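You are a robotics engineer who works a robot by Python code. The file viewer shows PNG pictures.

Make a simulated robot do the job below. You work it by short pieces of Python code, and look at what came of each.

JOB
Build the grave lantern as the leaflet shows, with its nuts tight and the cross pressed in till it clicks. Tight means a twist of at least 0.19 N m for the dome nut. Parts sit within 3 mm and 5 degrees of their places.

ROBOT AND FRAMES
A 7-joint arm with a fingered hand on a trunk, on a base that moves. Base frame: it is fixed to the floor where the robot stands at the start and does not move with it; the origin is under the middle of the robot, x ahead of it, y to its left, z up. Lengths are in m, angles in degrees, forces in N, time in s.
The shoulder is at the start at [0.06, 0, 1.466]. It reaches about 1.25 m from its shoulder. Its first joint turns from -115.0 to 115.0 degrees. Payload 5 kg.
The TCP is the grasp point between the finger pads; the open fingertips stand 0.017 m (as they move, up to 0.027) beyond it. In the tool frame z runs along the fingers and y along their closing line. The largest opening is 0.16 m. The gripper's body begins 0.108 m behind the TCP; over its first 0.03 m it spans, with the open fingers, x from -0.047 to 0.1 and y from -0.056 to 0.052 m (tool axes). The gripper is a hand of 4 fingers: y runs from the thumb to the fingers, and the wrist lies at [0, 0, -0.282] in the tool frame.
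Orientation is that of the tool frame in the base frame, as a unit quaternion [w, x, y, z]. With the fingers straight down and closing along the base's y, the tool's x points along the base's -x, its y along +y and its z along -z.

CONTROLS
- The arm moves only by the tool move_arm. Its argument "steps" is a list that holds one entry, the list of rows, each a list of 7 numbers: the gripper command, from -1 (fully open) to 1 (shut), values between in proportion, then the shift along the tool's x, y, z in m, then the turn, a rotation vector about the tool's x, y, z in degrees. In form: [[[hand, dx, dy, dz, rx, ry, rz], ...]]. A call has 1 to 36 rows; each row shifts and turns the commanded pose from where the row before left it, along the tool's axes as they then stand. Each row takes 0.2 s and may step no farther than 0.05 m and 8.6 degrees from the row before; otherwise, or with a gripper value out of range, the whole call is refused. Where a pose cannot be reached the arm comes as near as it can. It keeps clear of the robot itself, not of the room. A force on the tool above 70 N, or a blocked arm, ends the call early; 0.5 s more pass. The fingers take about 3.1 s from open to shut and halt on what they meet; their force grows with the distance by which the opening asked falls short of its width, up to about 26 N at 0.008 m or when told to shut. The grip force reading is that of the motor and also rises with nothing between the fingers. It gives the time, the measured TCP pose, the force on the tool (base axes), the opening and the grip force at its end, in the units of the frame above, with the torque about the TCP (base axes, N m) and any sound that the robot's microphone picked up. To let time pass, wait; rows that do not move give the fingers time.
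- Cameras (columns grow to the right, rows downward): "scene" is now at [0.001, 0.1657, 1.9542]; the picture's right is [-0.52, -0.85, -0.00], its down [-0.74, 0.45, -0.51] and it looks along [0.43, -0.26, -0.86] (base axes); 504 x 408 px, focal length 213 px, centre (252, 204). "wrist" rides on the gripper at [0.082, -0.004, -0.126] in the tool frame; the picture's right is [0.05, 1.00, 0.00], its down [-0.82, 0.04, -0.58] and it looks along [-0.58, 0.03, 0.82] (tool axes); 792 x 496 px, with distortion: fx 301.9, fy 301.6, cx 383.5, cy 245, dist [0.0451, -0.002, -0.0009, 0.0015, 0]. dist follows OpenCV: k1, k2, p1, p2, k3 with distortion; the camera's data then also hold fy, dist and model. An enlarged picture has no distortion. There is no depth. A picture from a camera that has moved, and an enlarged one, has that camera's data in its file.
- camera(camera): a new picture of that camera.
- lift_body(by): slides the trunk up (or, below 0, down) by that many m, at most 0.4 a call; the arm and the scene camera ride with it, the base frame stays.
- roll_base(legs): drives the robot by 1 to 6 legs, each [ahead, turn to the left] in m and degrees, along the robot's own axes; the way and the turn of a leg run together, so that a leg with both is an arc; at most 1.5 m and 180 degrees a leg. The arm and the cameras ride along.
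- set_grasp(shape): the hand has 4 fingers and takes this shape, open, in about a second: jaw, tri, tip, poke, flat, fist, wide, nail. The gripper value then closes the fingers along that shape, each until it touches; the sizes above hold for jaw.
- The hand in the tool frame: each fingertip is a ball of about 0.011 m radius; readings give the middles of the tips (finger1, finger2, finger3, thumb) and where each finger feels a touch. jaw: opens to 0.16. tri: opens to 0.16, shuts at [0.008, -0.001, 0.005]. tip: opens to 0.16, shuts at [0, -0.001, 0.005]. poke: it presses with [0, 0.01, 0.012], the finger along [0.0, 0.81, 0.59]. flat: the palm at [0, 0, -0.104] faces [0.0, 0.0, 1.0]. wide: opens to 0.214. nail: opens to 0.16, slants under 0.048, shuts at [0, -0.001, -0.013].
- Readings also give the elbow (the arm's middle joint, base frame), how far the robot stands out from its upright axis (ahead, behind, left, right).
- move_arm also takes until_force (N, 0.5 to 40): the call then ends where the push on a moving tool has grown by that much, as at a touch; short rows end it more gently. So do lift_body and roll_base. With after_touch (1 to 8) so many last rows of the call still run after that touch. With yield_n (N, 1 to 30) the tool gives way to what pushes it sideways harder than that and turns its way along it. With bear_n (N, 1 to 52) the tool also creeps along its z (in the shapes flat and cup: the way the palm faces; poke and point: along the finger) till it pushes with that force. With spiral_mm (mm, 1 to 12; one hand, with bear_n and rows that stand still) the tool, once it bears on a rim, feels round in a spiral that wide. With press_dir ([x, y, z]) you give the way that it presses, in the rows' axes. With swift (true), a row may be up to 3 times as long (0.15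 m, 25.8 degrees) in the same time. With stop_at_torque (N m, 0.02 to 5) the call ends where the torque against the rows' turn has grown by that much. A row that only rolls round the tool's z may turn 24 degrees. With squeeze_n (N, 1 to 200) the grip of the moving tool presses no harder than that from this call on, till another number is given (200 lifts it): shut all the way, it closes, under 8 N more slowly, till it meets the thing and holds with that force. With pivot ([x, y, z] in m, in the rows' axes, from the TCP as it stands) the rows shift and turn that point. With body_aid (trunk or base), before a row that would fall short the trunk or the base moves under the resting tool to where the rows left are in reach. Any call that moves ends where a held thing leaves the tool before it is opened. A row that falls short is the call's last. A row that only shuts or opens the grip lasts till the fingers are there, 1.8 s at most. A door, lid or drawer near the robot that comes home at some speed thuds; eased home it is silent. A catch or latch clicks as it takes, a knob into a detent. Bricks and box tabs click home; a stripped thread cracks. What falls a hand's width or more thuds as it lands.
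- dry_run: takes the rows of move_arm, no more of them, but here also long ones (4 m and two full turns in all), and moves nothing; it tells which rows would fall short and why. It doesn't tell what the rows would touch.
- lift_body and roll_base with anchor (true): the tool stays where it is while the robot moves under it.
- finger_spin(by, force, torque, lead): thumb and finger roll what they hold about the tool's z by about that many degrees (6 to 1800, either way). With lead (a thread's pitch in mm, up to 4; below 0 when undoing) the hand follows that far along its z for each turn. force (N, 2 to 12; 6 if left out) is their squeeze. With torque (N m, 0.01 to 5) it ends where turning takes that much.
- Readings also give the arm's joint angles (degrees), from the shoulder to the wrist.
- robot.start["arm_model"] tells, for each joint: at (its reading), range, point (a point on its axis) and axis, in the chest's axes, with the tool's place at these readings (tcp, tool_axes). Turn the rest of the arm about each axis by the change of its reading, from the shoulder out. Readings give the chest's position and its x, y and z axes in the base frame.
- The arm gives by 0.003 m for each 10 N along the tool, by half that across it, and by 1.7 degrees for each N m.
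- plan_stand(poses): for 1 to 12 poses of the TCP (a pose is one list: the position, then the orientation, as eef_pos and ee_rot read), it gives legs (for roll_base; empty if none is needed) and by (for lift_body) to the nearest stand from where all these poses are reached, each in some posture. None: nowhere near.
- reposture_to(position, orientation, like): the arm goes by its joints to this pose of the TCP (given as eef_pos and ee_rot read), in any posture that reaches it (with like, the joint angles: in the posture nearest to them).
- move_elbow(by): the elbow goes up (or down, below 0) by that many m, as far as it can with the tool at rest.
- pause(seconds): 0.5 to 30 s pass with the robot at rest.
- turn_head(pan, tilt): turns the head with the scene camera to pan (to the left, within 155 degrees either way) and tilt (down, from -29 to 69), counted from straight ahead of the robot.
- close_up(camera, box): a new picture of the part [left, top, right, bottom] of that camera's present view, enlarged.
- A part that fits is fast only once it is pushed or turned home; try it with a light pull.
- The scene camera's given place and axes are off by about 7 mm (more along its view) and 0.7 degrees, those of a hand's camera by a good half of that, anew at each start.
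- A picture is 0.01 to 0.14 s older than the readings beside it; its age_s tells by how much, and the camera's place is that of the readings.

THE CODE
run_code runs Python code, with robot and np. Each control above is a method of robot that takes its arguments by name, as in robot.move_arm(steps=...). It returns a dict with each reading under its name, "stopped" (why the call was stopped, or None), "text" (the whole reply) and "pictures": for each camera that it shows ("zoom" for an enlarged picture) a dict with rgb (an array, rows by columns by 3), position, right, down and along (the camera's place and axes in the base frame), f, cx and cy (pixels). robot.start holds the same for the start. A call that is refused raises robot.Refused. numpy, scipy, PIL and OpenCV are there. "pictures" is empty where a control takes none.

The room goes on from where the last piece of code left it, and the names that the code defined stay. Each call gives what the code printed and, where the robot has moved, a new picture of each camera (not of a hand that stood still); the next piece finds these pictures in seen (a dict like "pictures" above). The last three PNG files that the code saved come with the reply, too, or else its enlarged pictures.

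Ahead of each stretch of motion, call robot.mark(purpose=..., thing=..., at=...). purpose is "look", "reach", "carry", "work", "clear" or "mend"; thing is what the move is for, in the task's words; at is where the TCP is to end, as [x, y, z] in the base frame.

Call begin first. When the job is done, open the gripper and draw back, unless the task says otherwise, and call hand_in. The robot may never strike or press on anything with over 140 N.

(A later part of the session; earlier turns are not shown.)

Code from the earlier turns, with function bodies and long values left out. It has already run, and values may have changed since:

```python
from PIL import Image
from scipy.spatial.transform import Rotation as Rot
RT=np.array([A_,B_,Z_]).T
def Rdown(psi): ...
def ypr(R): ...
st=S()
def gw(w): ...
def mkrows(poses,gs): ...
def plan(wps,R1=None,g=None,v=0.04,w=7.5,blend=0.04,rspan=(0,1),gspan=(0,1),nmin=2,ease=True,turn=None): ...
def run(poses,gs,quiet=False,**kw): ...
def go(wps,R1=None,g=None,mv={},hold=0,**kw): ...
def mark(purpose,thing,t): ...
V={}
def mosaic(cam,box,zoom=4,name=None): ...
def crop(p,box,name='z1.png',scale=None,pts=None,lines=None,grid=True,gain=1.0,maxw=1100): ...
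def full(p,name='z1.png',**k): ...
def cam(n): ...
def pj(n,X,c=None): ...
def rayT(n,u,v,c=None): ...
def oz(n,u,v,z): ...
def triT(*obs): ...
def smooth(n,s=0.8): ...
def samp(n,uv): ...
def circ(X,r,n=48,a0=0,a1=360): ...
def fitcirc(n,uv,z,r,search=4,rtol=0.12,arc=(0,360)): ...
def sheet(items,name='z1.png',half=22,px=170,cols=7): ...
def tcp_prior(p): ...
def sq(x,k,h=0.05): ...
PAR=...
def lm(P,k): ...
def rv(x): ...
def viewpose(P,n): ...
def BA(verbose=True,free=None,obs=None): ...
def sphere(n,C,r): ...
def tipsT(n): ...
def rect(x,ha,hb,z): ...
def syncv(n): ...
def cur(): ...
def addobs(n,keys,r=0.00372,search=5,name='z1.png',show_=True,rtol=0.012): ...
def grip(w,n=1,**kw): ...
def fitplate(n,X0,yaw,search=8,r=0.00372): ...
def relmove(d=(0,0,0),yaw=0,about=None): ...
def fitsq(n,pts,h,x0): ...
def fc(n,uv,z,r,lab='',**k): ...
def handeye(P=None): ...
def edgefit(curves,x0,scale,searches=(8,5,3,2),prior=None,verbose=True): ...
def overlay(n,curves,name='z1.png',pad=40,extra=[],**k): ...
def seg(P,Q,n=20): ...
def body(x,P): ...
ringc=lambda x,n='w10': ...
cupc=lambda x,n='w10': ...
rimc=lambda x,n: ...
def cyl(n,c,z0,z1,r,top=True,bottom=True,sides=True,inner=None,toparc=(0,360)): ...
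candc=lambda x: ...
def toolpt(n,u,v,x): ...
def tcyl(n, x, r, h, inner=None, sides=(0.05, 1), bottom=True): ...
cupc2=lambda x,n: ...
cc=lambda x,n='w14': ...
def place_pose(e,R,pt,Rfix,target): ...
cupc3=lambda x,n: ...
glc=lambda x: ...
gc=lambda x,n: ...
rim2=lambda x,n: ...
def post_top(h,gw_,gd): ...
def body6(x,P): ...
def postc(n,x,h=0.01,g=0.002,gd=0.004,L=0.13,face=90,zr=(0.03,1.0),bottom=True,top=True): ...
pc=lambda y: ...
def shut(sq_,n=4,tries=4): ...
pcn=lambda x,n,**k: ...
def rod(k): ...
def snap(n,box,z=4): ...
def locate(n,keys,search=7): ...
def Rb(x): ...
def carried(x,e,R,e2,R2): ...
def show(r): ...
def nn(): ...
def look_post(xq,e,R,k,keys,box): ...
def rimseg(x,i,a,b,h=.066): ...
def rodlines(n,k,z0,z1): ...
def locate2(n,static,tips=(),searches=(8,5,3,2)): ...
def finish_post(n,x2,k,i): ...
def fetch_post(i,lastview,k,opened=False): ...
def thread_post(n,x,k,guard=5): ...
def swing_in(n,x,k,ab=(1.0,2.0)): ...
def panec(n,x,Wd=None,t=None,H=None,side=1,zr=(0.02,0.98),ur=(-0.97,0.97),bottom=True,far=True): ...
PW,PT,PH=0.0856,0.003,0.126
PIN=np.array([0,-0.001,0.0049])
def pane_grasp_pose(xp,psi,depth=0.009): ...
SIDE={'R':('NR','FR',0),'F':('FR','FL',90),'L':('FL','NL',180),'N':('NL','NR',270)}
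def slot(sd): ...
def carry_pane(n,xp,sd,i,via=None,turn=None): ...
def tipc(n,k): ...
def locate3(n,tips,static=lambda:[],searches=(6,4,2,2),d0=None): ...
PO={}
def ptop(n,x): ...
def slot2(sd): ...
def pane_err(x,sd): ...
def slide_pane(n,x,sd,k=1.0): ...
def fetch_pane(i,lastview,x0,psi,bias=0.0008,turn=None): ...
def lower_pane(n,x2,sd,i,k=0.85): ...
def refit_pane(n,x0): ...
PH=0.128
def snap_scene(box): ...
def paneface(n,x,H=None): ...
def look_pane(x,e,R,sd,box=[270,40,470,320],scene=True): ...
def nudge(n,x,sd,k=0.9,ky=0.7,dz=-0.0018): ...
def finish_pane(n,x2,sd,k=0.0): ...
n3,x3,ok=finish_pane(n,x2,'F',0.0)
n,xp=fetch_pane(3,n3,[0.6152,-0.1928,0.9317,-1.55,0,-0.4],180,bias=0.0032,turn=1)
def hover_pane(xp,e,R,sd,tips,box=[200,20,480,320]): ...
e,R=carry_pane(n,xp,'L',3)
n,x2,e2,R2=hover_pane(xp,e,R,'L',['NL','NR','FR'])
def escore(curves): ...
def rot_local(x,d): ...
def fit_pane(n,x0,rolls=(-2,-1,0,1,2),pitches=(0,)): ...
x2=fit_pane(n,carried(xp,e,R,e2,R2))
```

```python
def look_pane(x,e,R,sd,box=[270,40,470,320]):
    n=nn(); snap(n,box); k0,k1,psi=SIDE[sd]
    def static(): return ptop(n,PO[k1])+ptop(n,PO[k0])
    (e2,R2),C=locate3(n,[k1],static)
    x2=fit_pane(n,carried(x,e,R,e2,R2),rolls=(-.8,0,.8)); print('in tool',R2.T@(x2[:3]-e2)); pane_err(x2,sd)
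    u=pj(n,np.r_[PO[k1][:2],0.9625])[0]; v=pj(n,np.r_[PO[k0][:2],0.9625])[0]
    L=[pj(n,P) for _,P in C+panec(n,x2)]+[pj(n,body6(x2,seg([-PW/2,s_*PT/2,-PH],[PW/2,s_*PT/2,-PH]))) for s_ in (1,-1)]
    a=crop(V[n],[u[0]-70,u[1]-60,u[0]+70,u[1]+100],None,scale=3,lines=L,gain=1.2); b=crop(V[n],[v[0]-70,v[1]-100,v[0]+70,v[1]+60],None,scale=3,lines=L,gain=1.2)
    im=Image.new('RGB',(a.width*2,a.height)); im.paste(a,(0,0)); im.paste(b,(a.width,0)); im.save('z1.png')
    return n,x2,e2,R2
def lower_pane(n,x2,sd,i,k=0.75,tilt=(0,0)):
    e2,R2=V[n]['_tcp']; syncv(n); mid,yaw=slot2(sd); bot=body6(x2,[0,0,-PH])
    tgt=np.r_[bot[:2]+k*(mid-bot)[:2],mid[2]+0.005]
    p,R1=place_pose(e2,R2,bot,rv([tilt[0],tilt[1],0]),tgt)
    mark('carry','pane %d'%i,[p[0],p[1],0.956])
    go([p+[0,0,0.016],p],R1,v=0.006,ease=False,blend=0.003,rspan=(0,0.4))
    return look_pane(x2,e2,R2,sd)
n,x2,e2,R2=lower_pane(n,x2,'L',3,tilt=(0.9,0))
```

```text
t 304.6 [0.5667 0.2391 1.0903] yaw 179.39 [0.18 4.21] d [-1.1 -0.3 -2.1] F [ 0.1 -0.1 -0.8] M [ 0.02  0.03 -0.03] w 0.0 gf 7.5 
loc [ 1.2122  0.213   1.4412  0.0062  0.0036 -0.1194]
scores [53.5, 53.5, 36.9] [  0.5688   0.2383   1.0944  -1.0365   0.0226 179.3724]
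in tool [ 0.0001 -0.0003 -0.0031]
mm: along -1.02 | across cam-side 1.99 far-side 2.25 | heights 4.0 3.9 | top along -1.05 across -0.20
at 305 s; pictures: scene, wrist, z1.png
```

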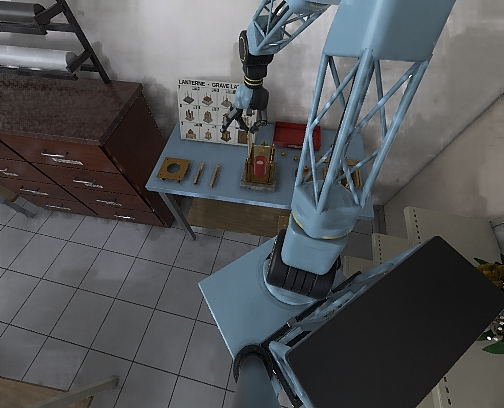

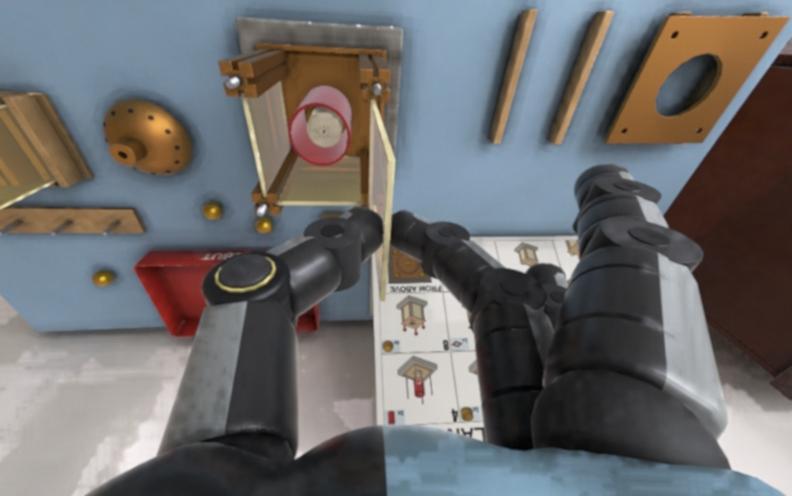

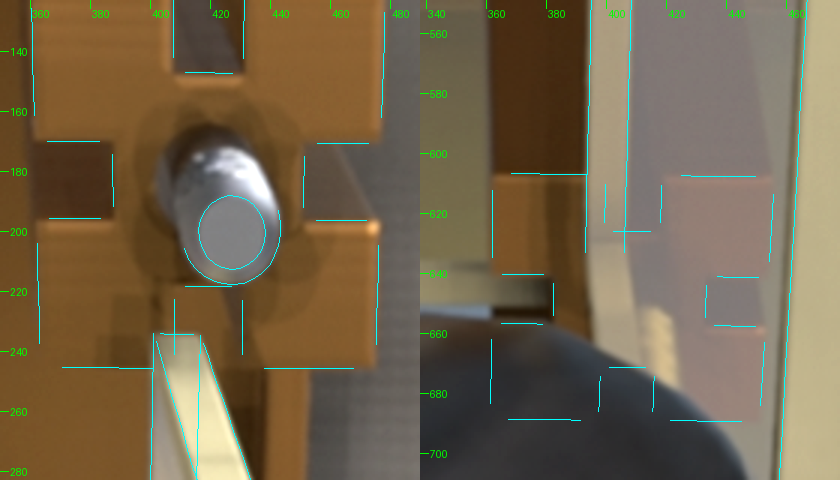

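```python
def nudge2(n,x,sd,d,yaw=0):
    e,R=V[n]['_tcp']; syncv(n); p,R1=relmove(np.array(d)/1000,yaw)
    go([p],R1,ease=False,nmin=2)
    return look_pane(x,e,R,sd)
n,x2,e2,R2=nudge2(n,x2,'L',[-0.3,1.5,-1.2])
```

```text
t 305.4 [0.5674 0.2397 1.0884] yaw 179.39 [0.18 4.21] d [-1.3 -0.7 -1.8] F [-0.5  0.1 -0.9] M [-0.04  0.    0.02] w 0.0 gf 7.7 
loc [ 1.4456  0.5558  1.1482  0.0168  0.0117 -0.1572]
scores [54.2, 54.2, 41.3] [  0.5683   0.2406   1.0928  -1.1523   0.2625 179.3818]
in tool [ 0.0002  0.0001 -0.003 ]
mm: along 0.00 | across cam-side 0.03 far-side 0.27 | heights 2.5 2.1 | top along -0.57 across -2.43
at 305 s; pictures: scene, wrist, z1.png
```

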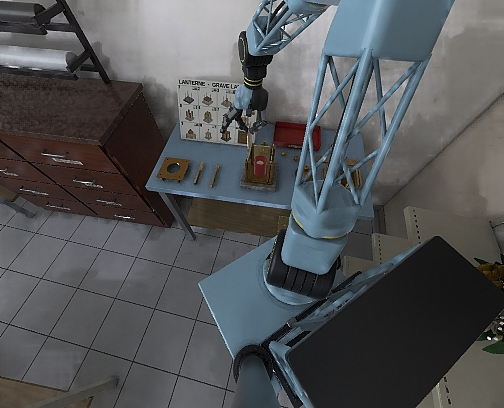

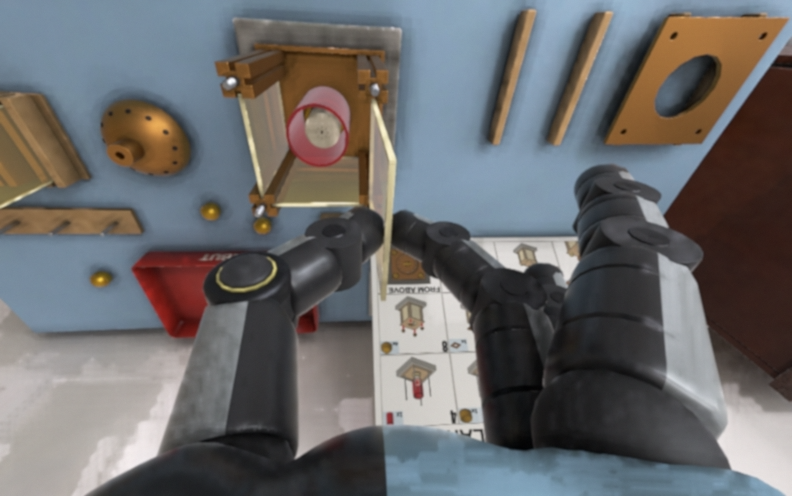

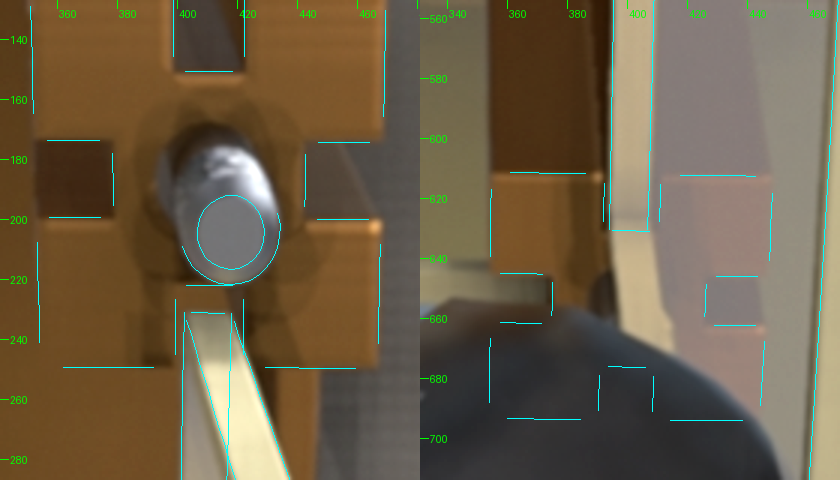

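```python
def slide_pane(n,x,sd,k=0.0):
    syncv(n); c=cur(); mid,yaw=slot2(sd); bot=body6(x,[0,0,-PH]); h=bot[2]-mid[2]
    d=(mid-x[:3])[:2]; d=np.sign(d)*np.maximum(np.abs(d)-0.0007,0)
    p1=c.copy(); p2=c+np.r_[d,0]
    r=go([p1+[0,0,-h-0.008]],v=0.002,ease=False,mv=dict(until_force=2))
    if r['stopped']: return r,False
    zend=c[2]-(bot[2]-0.832)
    r=go([np.r_[p2[:2],c[2]-h-0.04],np.r_[p2[:2],zend+0.008]],v=0.005,ease=False,blend=0.005,mv=dict(until_force=3.5))
    if r['stopped']: return r,False
    r=go([np.r_[p2[:2],zend-0.004]],v=0.0015,ease=False,mv=dict(until_force=2.5)); print('expected end',zend)
    return r,True
n3,x3,ok=finish_pane(n,x2,'L')
```

```text
t 307.1 [0.567  0.2398 1.0797] yaw 179.39 [0.18 4.21] d [-1.5 -0.9  0.2] F [ 0.2  0.6 -0.6] M [ 0.02  0.03 -0.03] w 0.0 gf 8.0 
t 312.1 [0.5662 0.2397 0.9641] yaw 179.39 [0.18 4.21] d [-2.3  0.7 -0.9] F [ 0.2  0.8 -0.7] M [-0.01  0.01  0.01] w 0.0 gf 8.0 
t 314.3 [0.5678 0.2385 0.9574] yaw 179.39 [0.18 4.21] d [-0.6 -0.5  4.4] F [ 0.9 -0.8  1.6] M [-0.01  0.01  0.02] w 0.0 gf 7.7 STOP stopped in row 9: the force on the tool changed by as much as was aske
expected end 0.9569788154794471
fit [  0.5709   0.2381   0.9568  -1.1165   0.2816 179.5035] med res 0.08 sd [0.0003 0.0001 0.0004 0.196  0.2017 0.0525]
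z1.png origin (0, 0) scale 0.5
at 314 s; pictures: scene, wrist, z1.png
```

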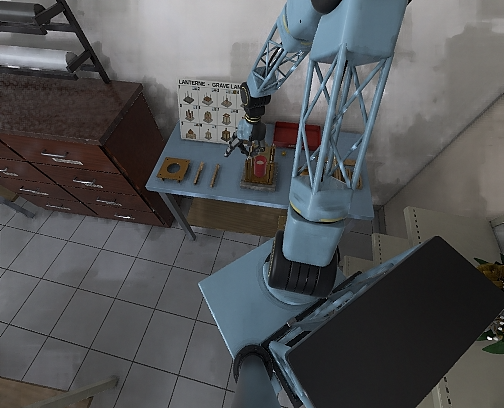

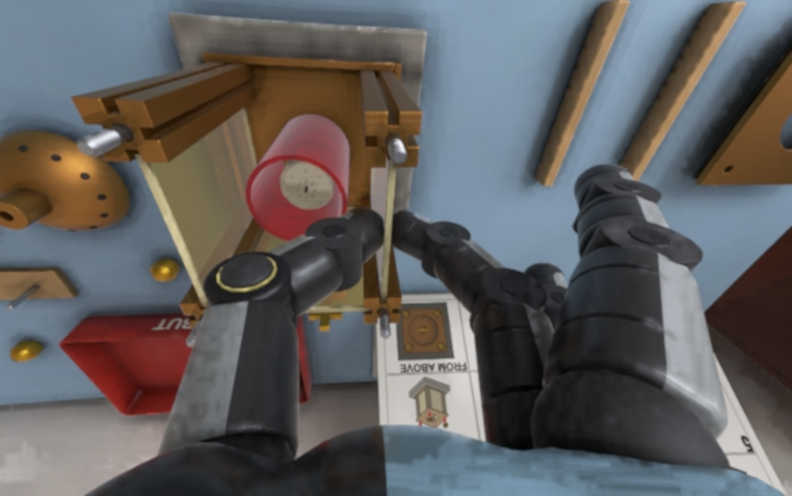

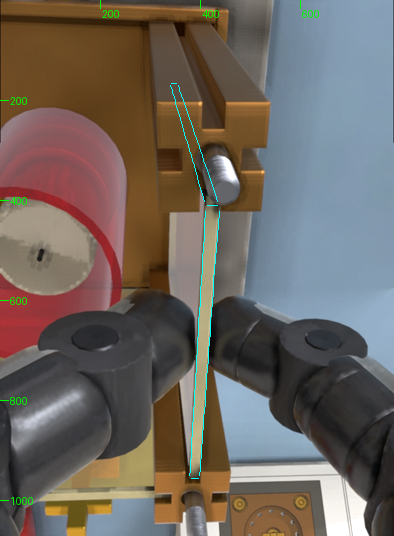

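```python
def pane_grasp_pose(xp,psi,depth=0.009):
    Rt=Rb(xp)@RT.T@Rdown(psi)@rv([-5.0,0,0])
    return body6(xp,[0,0,-depth])-Rt@PIN, RT@Rt
n,xp=fetch_pane(4,n3,[0.6152,-0.1500,0.9317,1.5,0,-0.4],180,bias=0.0008)
e,R=V[n]['_tcp']; syncv(n); mid,yaw=slot('N')
p,R1=place_pose(e,R,body6(xp,[0,0,-PH]),rv([0,0,yaw])@Rb(xp).T,[mid[0],mid[1],0.991])
c=cur(); poses,gs=plan([[c[0],c[1],1.125],[p[0],p[1],1.13],p,[p[0],p[1],0.955]],R1,rspan=(0.25,0.7),v=0.05)
print(robot.dry_run(steps=[mkrows(poses,gs)])['text'])
```

```text
t 319.7 [ 0.6141 -0.1469  0.9575] yaw 179.98 [-0.07  5.83] d [-1.1  2.5 -0.2] F [ 0.1 -0.1  0.7] M [-0.02 -0.03  0.01] w 0.0157 gf 0.0 
[78.9, 32.3, 22.4, 111.4, -9.6, 40.6, -101.7]
fit [ 0.6145 -0.1499  3.0924 -0.2972] med res 0.00 sd [0.0002 0.     0.118  0.0721]
z2.png origin (198, 0) scale 0.6
t 321.5 [ 0.6152 -0.1491  0.928 ] yaw 179.97 [0.04 5.87] d [ 0.7 -1.   0.3] F [ 0.7 -0.3 -0.1] M [ 0.    0.   -0.01] w 0.0157 gf 0.0 
t 323.6 [ 0.6152 -0.1489  0.9277] yaw 179.97 [0.04 5.87] d [ 0.6 -0.8  0. ] F [-0.5  0.5 -0.4] M [-0.   -0.01  0.  ] w 0.0 gf 8.1 
[[0.0301, 0.1017, 0.0018], [0.0, 0.0079, 0.0074], [-0.0303, 0.1009, 0.0026], [0.0, -0.0124, 0.0039]]
[None, [-0.0001, 0.0004, 0.0055], None, [0.0, -0.0029, 0.0034]]
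fit [ 0.6161 -0.148   1.9117 -0.4007] med res 0.05 sd [0.0002 0.     0.0612 0.0548]
in tool [ 0.0001  0.0019 -0.004 ]
z3.png origin (217, 10) scale 0.6
every row is in reach
fingertips at the last pose, as now bent (base frame): [[0.422, -0.149, 0.96], [0.511, -0.186, 0.95], [0.461, -0.103, 0.96], [0.527, -0.2, 0.951]]
at 324 s; pictures: scene, wrist, z2.png, z3.png
```

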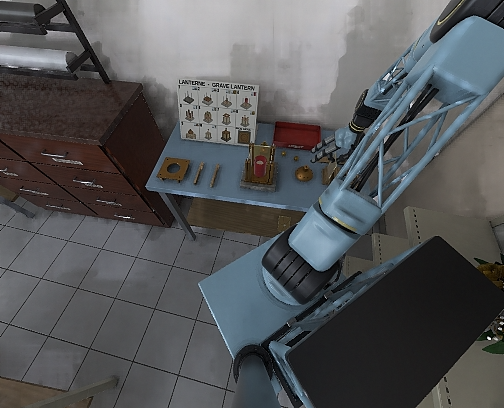

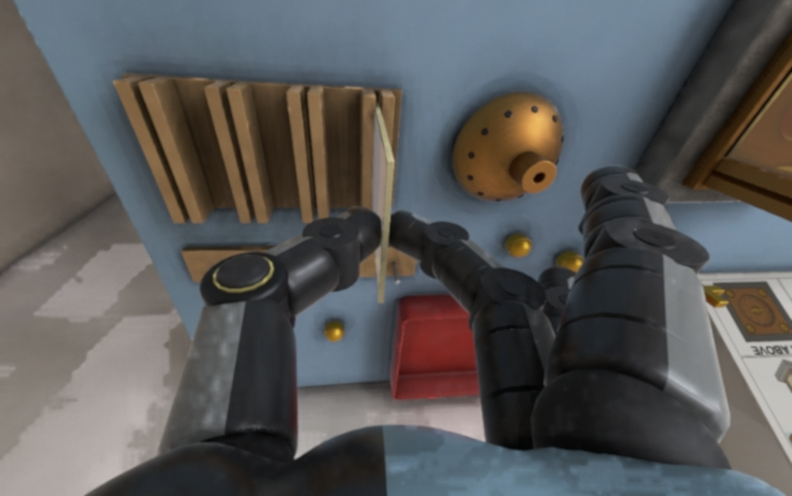

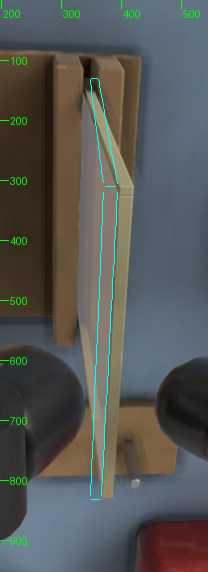

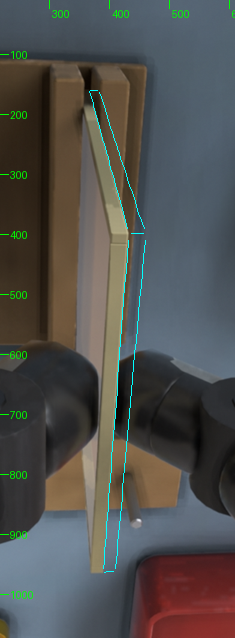

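```python
x0=xp.copy(); x0[1]-=0.003; x0[3]=1.7
y=edgefit(lambda x:panec(n,np.r_[x[:2],0.9317,x[2],0,x[3]],zr=(0.02,0.6),bottom=False),[0.615,x0[1],1.7,xp[5]],[1e-3,1e-3,1,1],searches=(5,3,2)); xp=np.r_[y[:2],0.9317,y[2],0,y[3]]
print('in tool',R.T@(xp[:3]-e)); overlay(n,panec(n,xp),'z3.png',pad=100,scale=0.6)
# once free of the rack it hangs about 5.3 degrees from the hand's axis
xq=xp.copy(); xq[3]=ypr(RT@R)[1][1]-5.1
e,R=carry_pane(n,xq,'N',4)
def hover_pane(xp,e,R,sd,tips,box=[200,20,480,320]):
    n=nn(); snap(n,box); k0,k1,psi=SIDE[sd]
    (e2,R2),C=locate3(n,tips)
    for k in (k0,k1):
        y=edgefit(lambda x:ptop(n,x),PO[k],[1e-3,1e-3,1],searches=(5,3,2),prior=[.0005,.0005,1],verbose=False); print(k,'moved mm',np.round((y-PO[k])*[1000,1000,1],2),y); PO[k]=y
    x2=fit_pane(n,carried(xp,e,R,e2,R2)); pane_err(x2,sd)
    overlay(n,C+sum([ptop(n,PO[k]) for k in (k0,k1)],[])+panec(n,x2),pad=15,gain=1.2)
    return n,x2,e2,R2
n,x2,e2,R2=hover_pane(xq,e,R,'N',['NR','FR','FL'])
```

```text
fit [  0.6161  -0.151    1.9595 179.5315] med res 0.21 sd [0.     0.     0.0453 0.0454]
in tool [ 0.     -0.0011 -0.0043]
z3.png origin (252, 60) scale 0.6
t 324.9 [ 0.6151 -0.1499  0.9627] yaw 179.97 [0.04 5.87] d [-1.1 -0.4  0.1] F [-0.7  0.1 -1.1] M [-0.01  0.    0.03] w 0.0 gf 8.2 
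t 329.8 [0.5142 0.1881 1.1156] yaw -90.13 [-5.09  0.46] d [-1.7 -0.9  0.7] F [ 0.7 -1.1 -0.5] M [-0.01  0.01  0.04] w 0.0 gf 7.7 
[69.2, 14.9, 51.7, 118.7, -11.2, 57.1, -151.0]
loc [ 0.7007  0.7855  0.1297  0.0182 -0.0002 -0.0912]
NL moved mm [ 0.01 -0.04 -0.13] [0.5176 0.2385 0.9383]
NR moved mm [ 0.06 -0.07  0.09] [ 0.5171  0.1393 -0.4599]
scores [48.0, 48.0, 39.2, 38.8, 38.3] [  0.5163   0.1893   1.1207   0.3261  -0.5117 -90.3293]
mm: along -1.09 | across cam-side 0.09 far-side 0.10 | heights 30.0 30.5 | top along -0.35 across -1.05
z1.png origin (111, 163) scale 0.9269
at 330 s; pictures: scene, wrist, z3.png, z1.png
```

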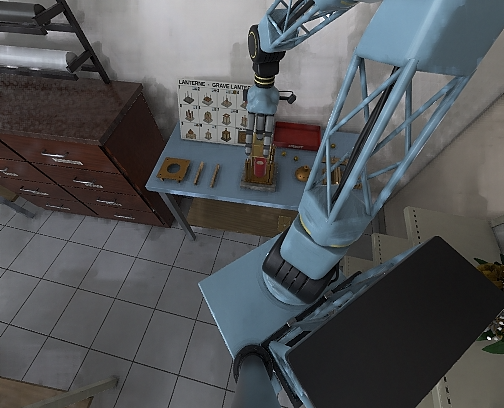

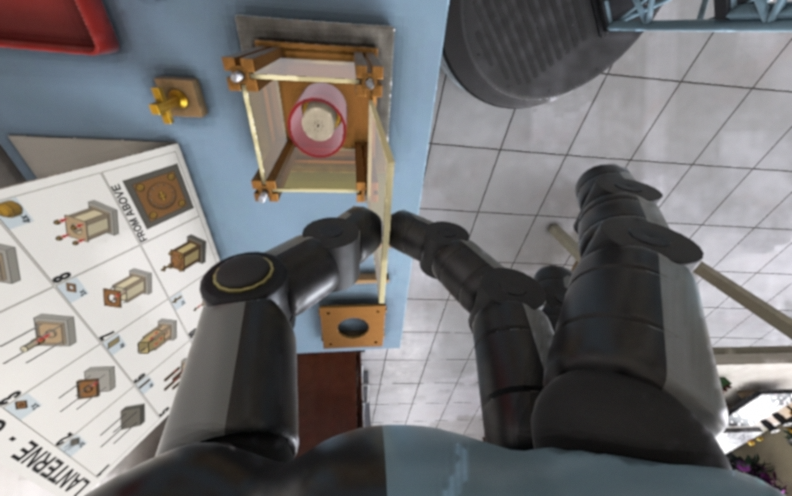

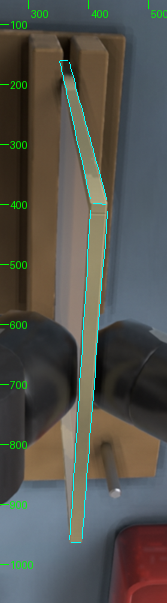

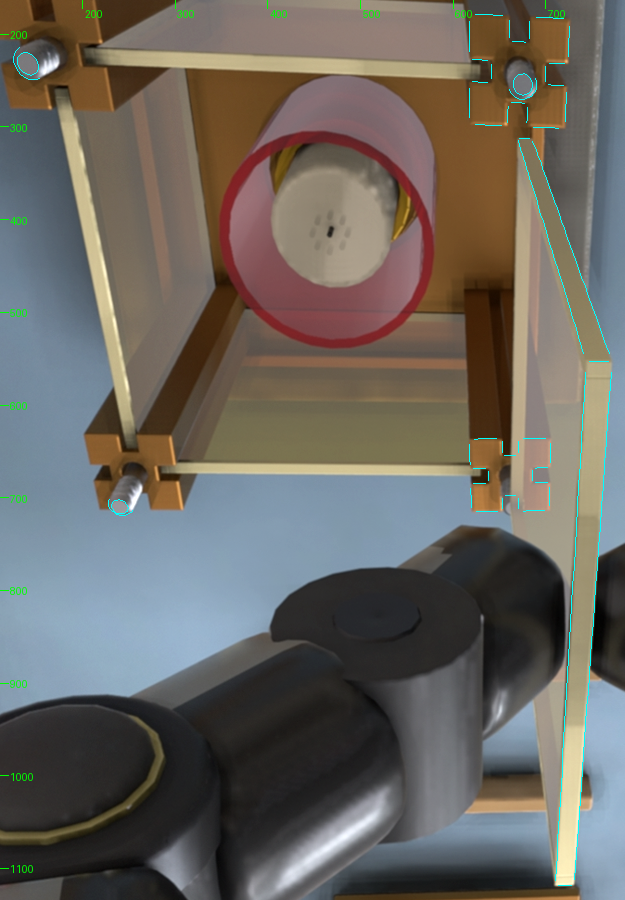

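```python
print(st.last['elbow'])
n,x2,e2,R2=lower_pane(n,x2,'N',4,k=0.45)
```

```text
[0.1446, -0.1328, 1.6432]
t 331.3 [0.514  0.19   1.0905] yaw -90.13 [-5.09  0.46] d [-1.1  1.1 -0.5] F [-0.4  1.  -0.9] M [-0.03 -0.01  0.  ] w 0.0001 gf 8.0 
loc [ 0.1144  0.2698  0.2073  0.0355  0.0044 -0.1494]
scores [40.9, 40.9, 36.8] [  0.5153   0.1901   1.0945   0.2486  -0.7165 -90.3471]
in tool [ 0.0001 -0.0003 -0.0044]
mm: along -1.77 | across cam-side -0.46 far-side -0.42 | heights 3.8 4.2 | top along -1.20 across -2.04
at 331 s; pictures: scene, wrist, z1.png
```

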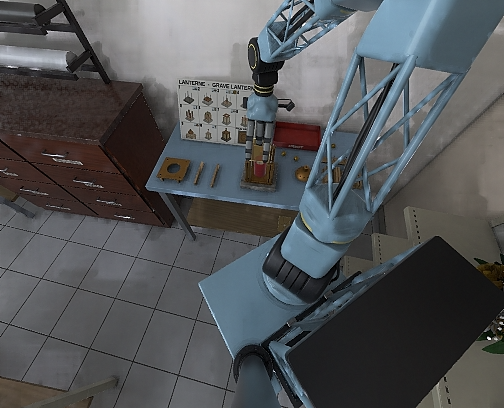

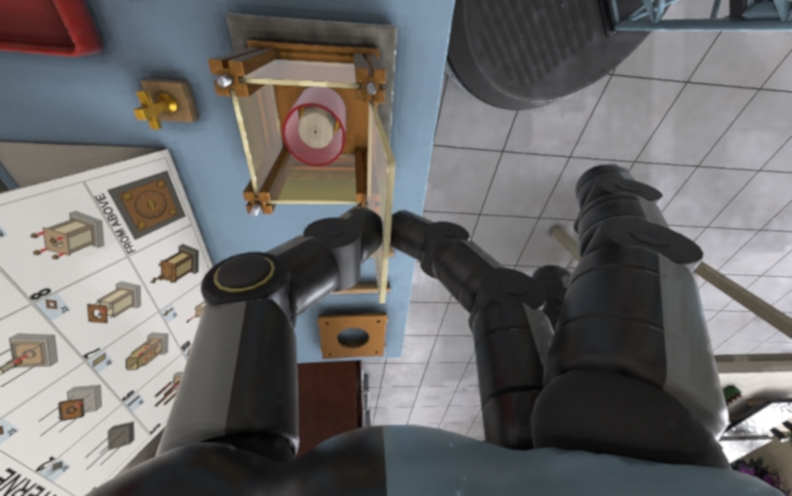

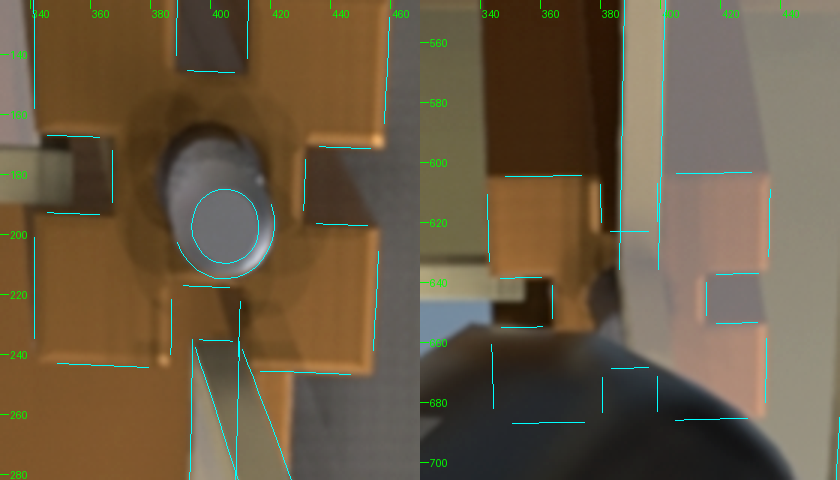

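```python
n,x2,e2,R2=nudge2(n,x2,'N',[0.1,-1.2,-1.2])
```

```text
t 332.2 [0.5153 0.1891 1.0899] yaw -90.13 [-5.09  0.46] d [0.7 0.  1. ] F [-0.3 -0.4 -0.9] M [-0.01  0.02  0.01] w 0.0001 gf 8.2 
loc [ 0.8512  0.2447  0.1536  0.0021 -0.002  -0.1291]
scores [41.9, 41.9, 41.9] [  0.5165   0.1889   1.0945   0.2401  -0.8743 -90.356 ]
in tool [ 0.0001 -0.0003 -0.0044]
mm: along -0.53 | across cam-side 1.06 far-side 1.11 | heights 3.8 4.2 | top along 0.01 across -0.87
at 332 s; pictures: scene, wrist, z1.png
```

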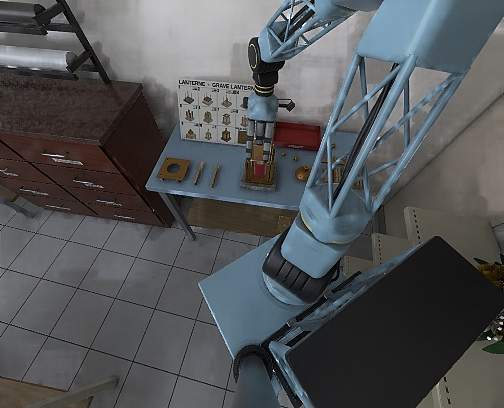

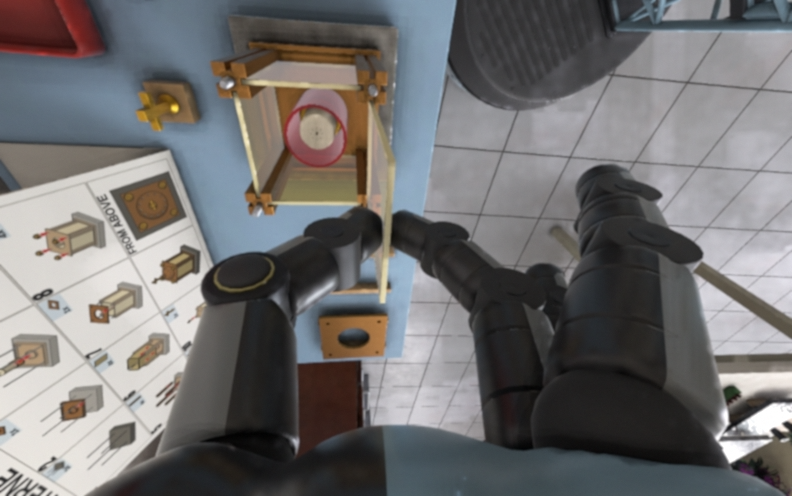

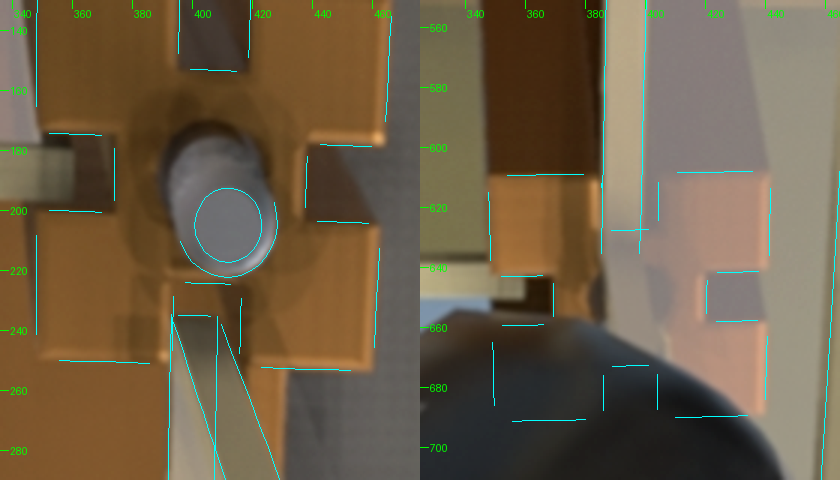

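```python
n,x2,e2,R2=nudge2(n,x2,'N',[-0.1,-0.4,-1.6])
```

```text
t 333.0 [0.5153 0.1864 1.0864] yaw -90.13 [-5.09  0.46] d [-0.4 -2.2 -2.1] F [-0.6  0.3 -1.2] M [ 0.01 -0.01 -0.01] w 0.0001 gf 7.5 
loc [ 0.7869  0.5931  0.7936  0.0119  0.0052 -0.0786]
scores [38.3, 38.3, 36.9] [  0.517    0.1882   1.0921   0.0909  -0.8819 -90.2611]
in tool [-0.0001 -0.0003 -0.0043]
mm: along 0.52 | across cam-side 1.63 far-side 1.54 | heights 1.5 1.7 | top along 0.73 across -0.38
at 333 s; pictures: scene, wrist, z1.png
```

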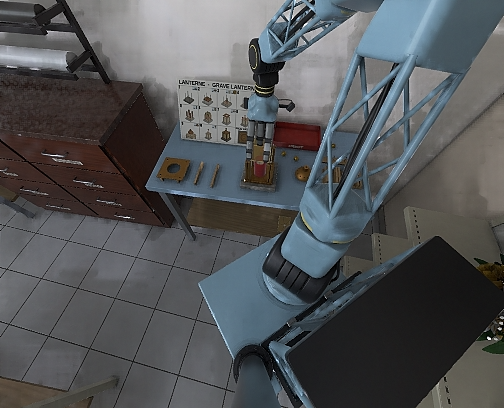

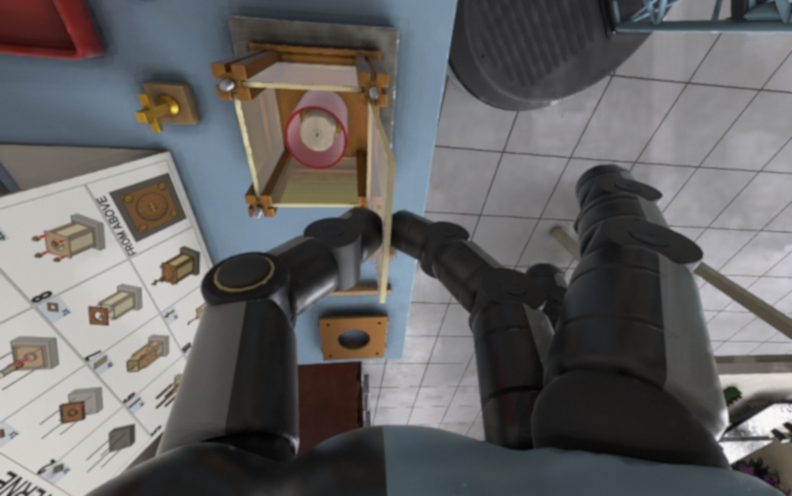

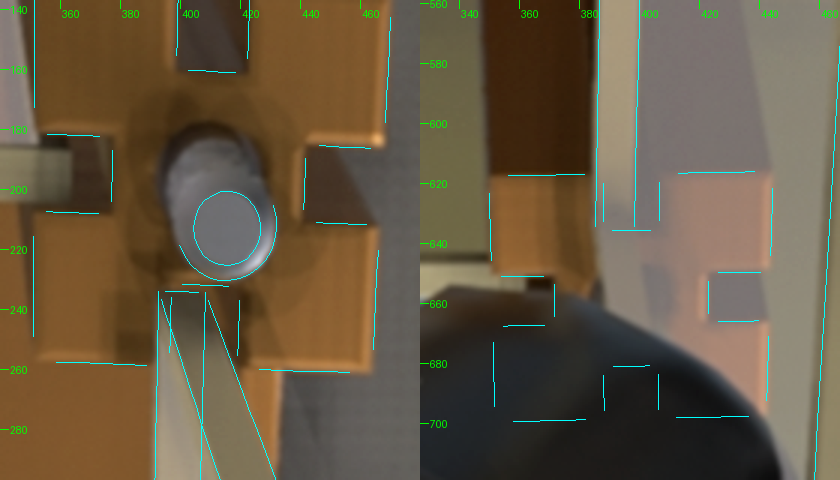

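```python
n,x2,e2,R2=nudge2(n,x2,'N',[-0.9,0.0,0.0])
```

```text
t 333.7 [0.5139 0.1869 1.0868] yaw -90.13 [-5.09  0.46] d [-1.5 -1.2 -1. ] F [-0.6 -0.7  0.1] M [-0.01 -0.02  0.  ] w 0.0001 gf 8.2 
loc [ 1.0075  0.7699  0.273   0.0223  0.0057 -0.1013]
scores [40.7, 40.6, 40.6] [  0.5153   0.1876   1.0928   0.0047  -0.9552 -90.26  ]
in tool [ 0.0002 -0.0003 -0.0047]
mm: along 1.29 | across cam-side 0.15 far-side 0.07 | heights 2.3 2.3 | top along 1.31 across -2.02
at 334 s; pictures: scene, wrist, z1.png
```

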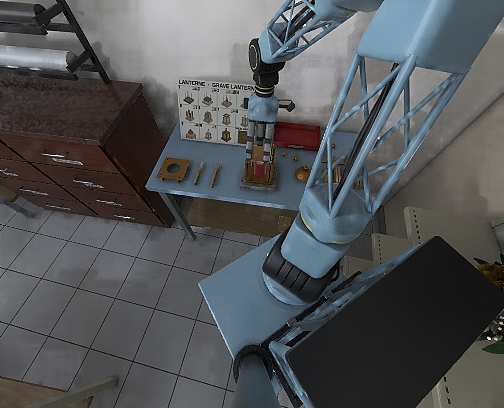

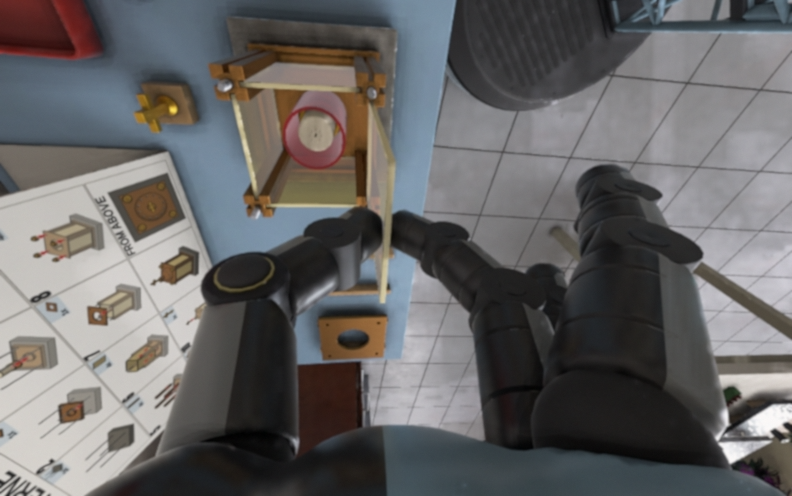

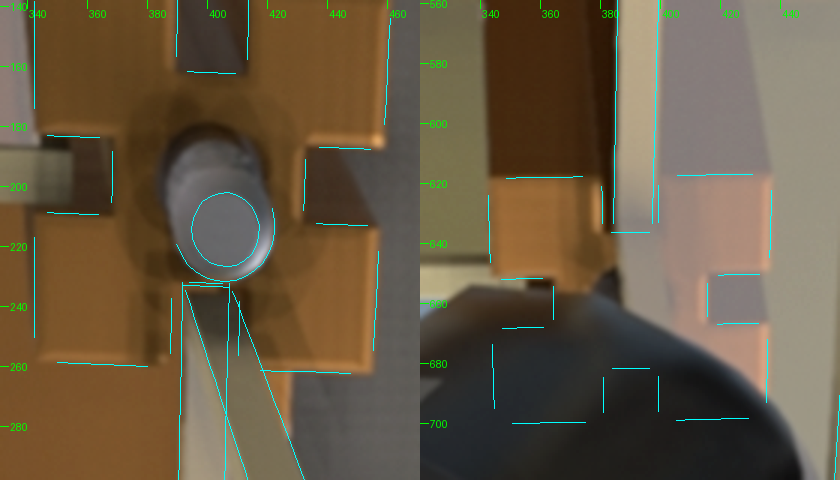

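```python
n,x2,e2,R2=nudge2(n,x2,'N',[0.0,0.4,-0.6])
```

```text
t 334.4 [0.5126 0.1866 1.0879] yaw -90.13 [-5.09  0.46] d [-2.  -1.7  0.4] F [-0.8 -0.5 -1.2] M [-0.01  0.01 -0.02] w 0.0001 gf 8.4 
loc [ 0.7253  0.2444  0.5464 -0.0008  0.0173 -0.0999]
scores [38.1, 38.0, 38.0] [  0.5154   0.1876   1.0923   0.0279  -0.9775 -90.2192]
in tool [ 0.0001 -0.0003 -0.0047]
mm: along 1.24 | across cam-side 0.35 far-side 0.20 | heights 1.8 1.8 | top along 1.31 across -1.91
at 334 s; pictures: scene, wrist, z1.png
```

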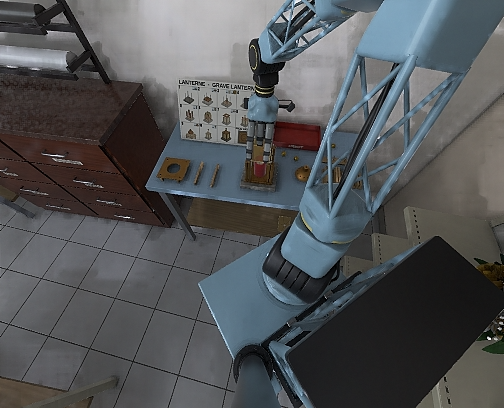

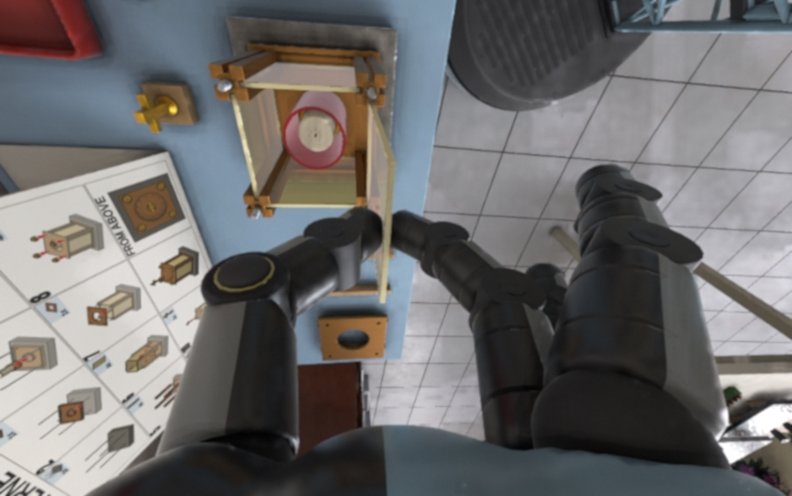

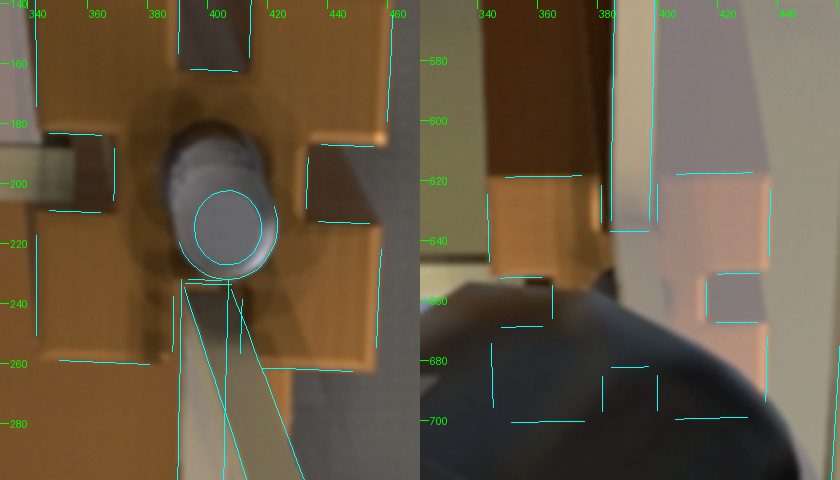

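```python
n,x2,e2,R2=nudge2(n,x2,'N',[-0.1,0.7,-0.3])
```

```text
t 335.0 [0.5139 0.1885 1.0879] yaw -90.13 [-5.09  0.46] d [-0.8 -0.   0.5] F [ 0.8  0.6 -0.4] M [-0.03  0.04 -0.02] w 0.0001 gf 8.4 
loc [ 0.5557  1.0095  0.2095  0.0094  0.0212 -0.0784]
scores [42.1, 41.3, 41.2] [  0.5154   0.1887   1.0913   0.3149  -0.8719 -90.3114]
in tool [ 0.0001 -0.0003 -0.0044]
mm: along -0.53 | across cam-side -0.00 far-side -0.02 | heights 0.6 1.1 | top along 0.19 across -1.96
at 335 s; pictures: scene, wrist, z1.png
```

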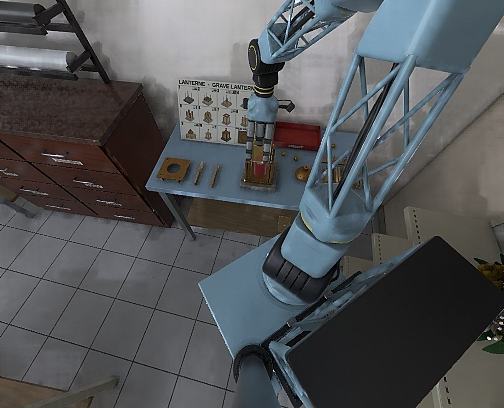

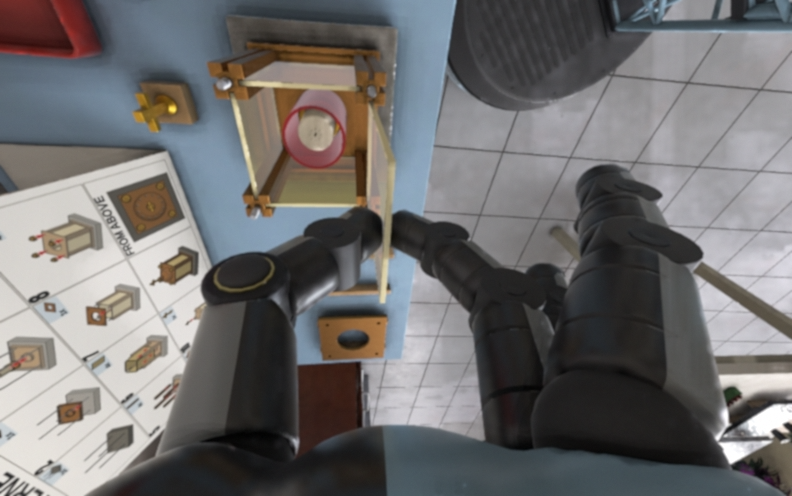

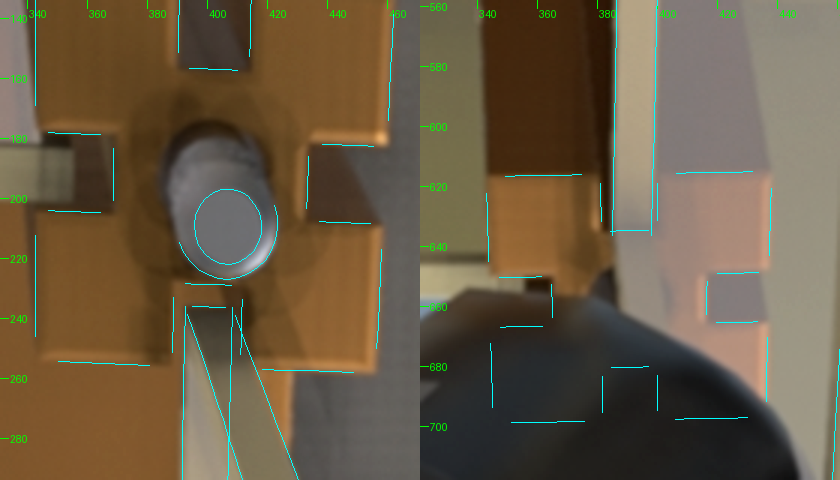

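```python
n3,x3,ok=finish_pane(n,x2,'N')
```

```text
t 336.6 [0.5146 0.1891 1.078 ] yaw -90.13 [-5.09  0.46] d [-0.1  0.3 -0.1] F [ 0.8  0.5 -1.3] M [-0.03  0.03 -0.01] w 0.0001 gf 8.0 
t 341.7 [0.5157 0.1884 0.9622] yaw -90.03 [-5.08  0.46] d [-0.3 -0.5 -1.4] F [ 0.8  0.4 -0.9] M [0.   0.   0.01] w 0.0001 gf 8.1 
t 344.0 [0.5152 0.1879 0.9567] yaw -90.03 [-5.08  0.46] d [-0.8 -0.9  5.1] F [0.7 0.2 0.2] M [-0.01 -0.01 -0.01] w 0.0001 gf 7.9 STOP stopped in row 9: the force on the tool changed by as much as was aske
expected end 0.9556182947730506
fit [  0.517    0.1834   0.9694  -5.4742  -0.934  -89.012 ] med res 0.22 sd [0.0002 0.0007 0.0012 0.675  0.2263 0.0925]
z1.png origin (0, 0) scale 0.5
at 344 s; pictures: scene, wrist, z1.png
```

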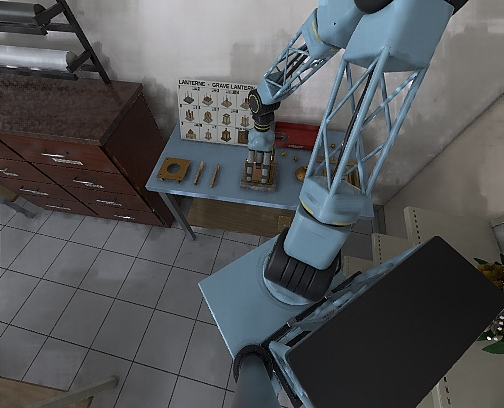

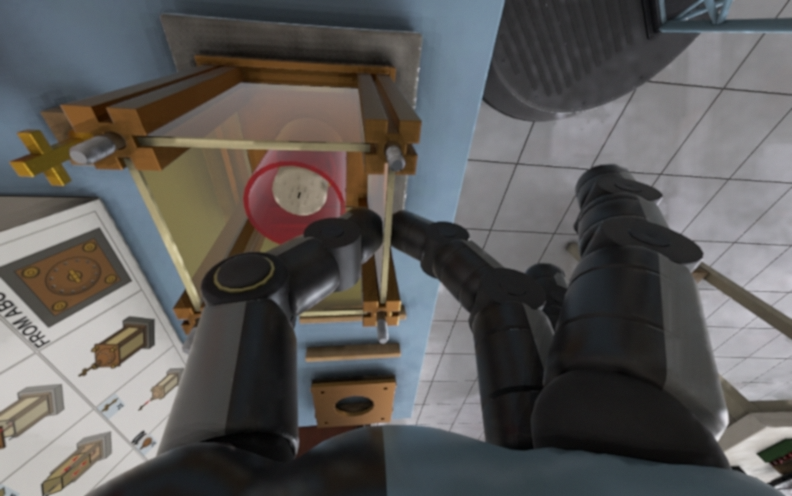

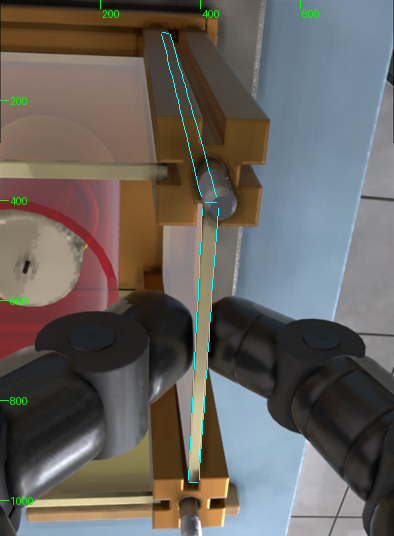

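```python
syncv(n3); c=cur()
mark('clear','pane 4',c+[0,0,0.08])
run([(st.p,st.R)]*2,[gw(0.015)]*2,quiet=True)
go([[c[0],c[1],1.035]],v=0.025)
tp=PAR['t']
mark('reach','top plate',[tp[0],tp[1],0.827])
r=robot.set_grasp(shape='jaw'); st.last=r; st.g=-1.0
r=go([[0.53,0.50,1.035],[tp[0],tp[1],0.95],[tp[0],tp[1],0.875]],Rdown(179.7),g=gw(0.152),blend=[0.08,0.04],rspan=(0,0.75),gspan=(0.3,0.5),turn=-1)
print(r['fingertips'],r['joint angles'])
n=nn(); e,R=snap(n,[150,40,640,330],3)
it=addobs(n,['tFL','tFR','tNL','tNR'],search=7,show_=False); sheet(it,'z2.png',px=130)
BA(verbose=False,free=['v_'+n,'t','hw']); e,R=V[n]['_tcp']; print(PAR['t'],PAR['hw'],PAR['v_'+n],e,ypr(RT@R))
full(V[n],'z1.png',lines=[pj(n,rect(PAR['t'],.066,.066,z)) for z in (PAR['t'][2],PAR['t'][2]-0.006)])
m=mosaic('scene',[225,135,295,200],6,'s13'); m['est']=viewpose(PAR,'s13'); full(m,'z3.png',gain=1.3)
```

```text
t 347.5 [0.5142 0.1902 1.0315] yaw -90.03 [-4.98  0.41] d [-0.9  2.1 -3.5] F [-0.5  0.3  0.6] M [-0.02 -0.01 -0.02] w 0.0135 gf 0.1 
t 352.6 [0.5326 0.6236 0.8682] yaw 179.8 [-0.03 -0.25] d [-2.3 -0.4 -6.8] F [ 0.1 -0.9 -0.5] M [-0.03 -0.01  0.01] w 0.1525 gf 0.1 
[[0.031, 0.0876, 0.0066], [-0.0005, 0.0857, 0.0068], [-0.03, 0.0868, 0.0065], [-0.0002, -0.0892, 0.004]] [0.9, 51.3, 16.6, 86.0, -18.3, 45.6, -26.7]
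[ 0.5349  0.6239  0.824  -0.3076] [ 6.3928 -1.9053  0.1223 -0.1481 -0.2285  0.3006] [ 0.9064  0.3289  1.0098 -0.0073 -0.059  -0.0296] [0.5338 0.6243 0.8695] (np.float64(179.76), array([ 0.03, -0.21]))
z1.png origin (0, 0) scale 0.7618
z3.png origin (0, 0) scale 2.1825
at 353 s; pictures: scene, wrist, z2.png, z1.png, z3.png
```

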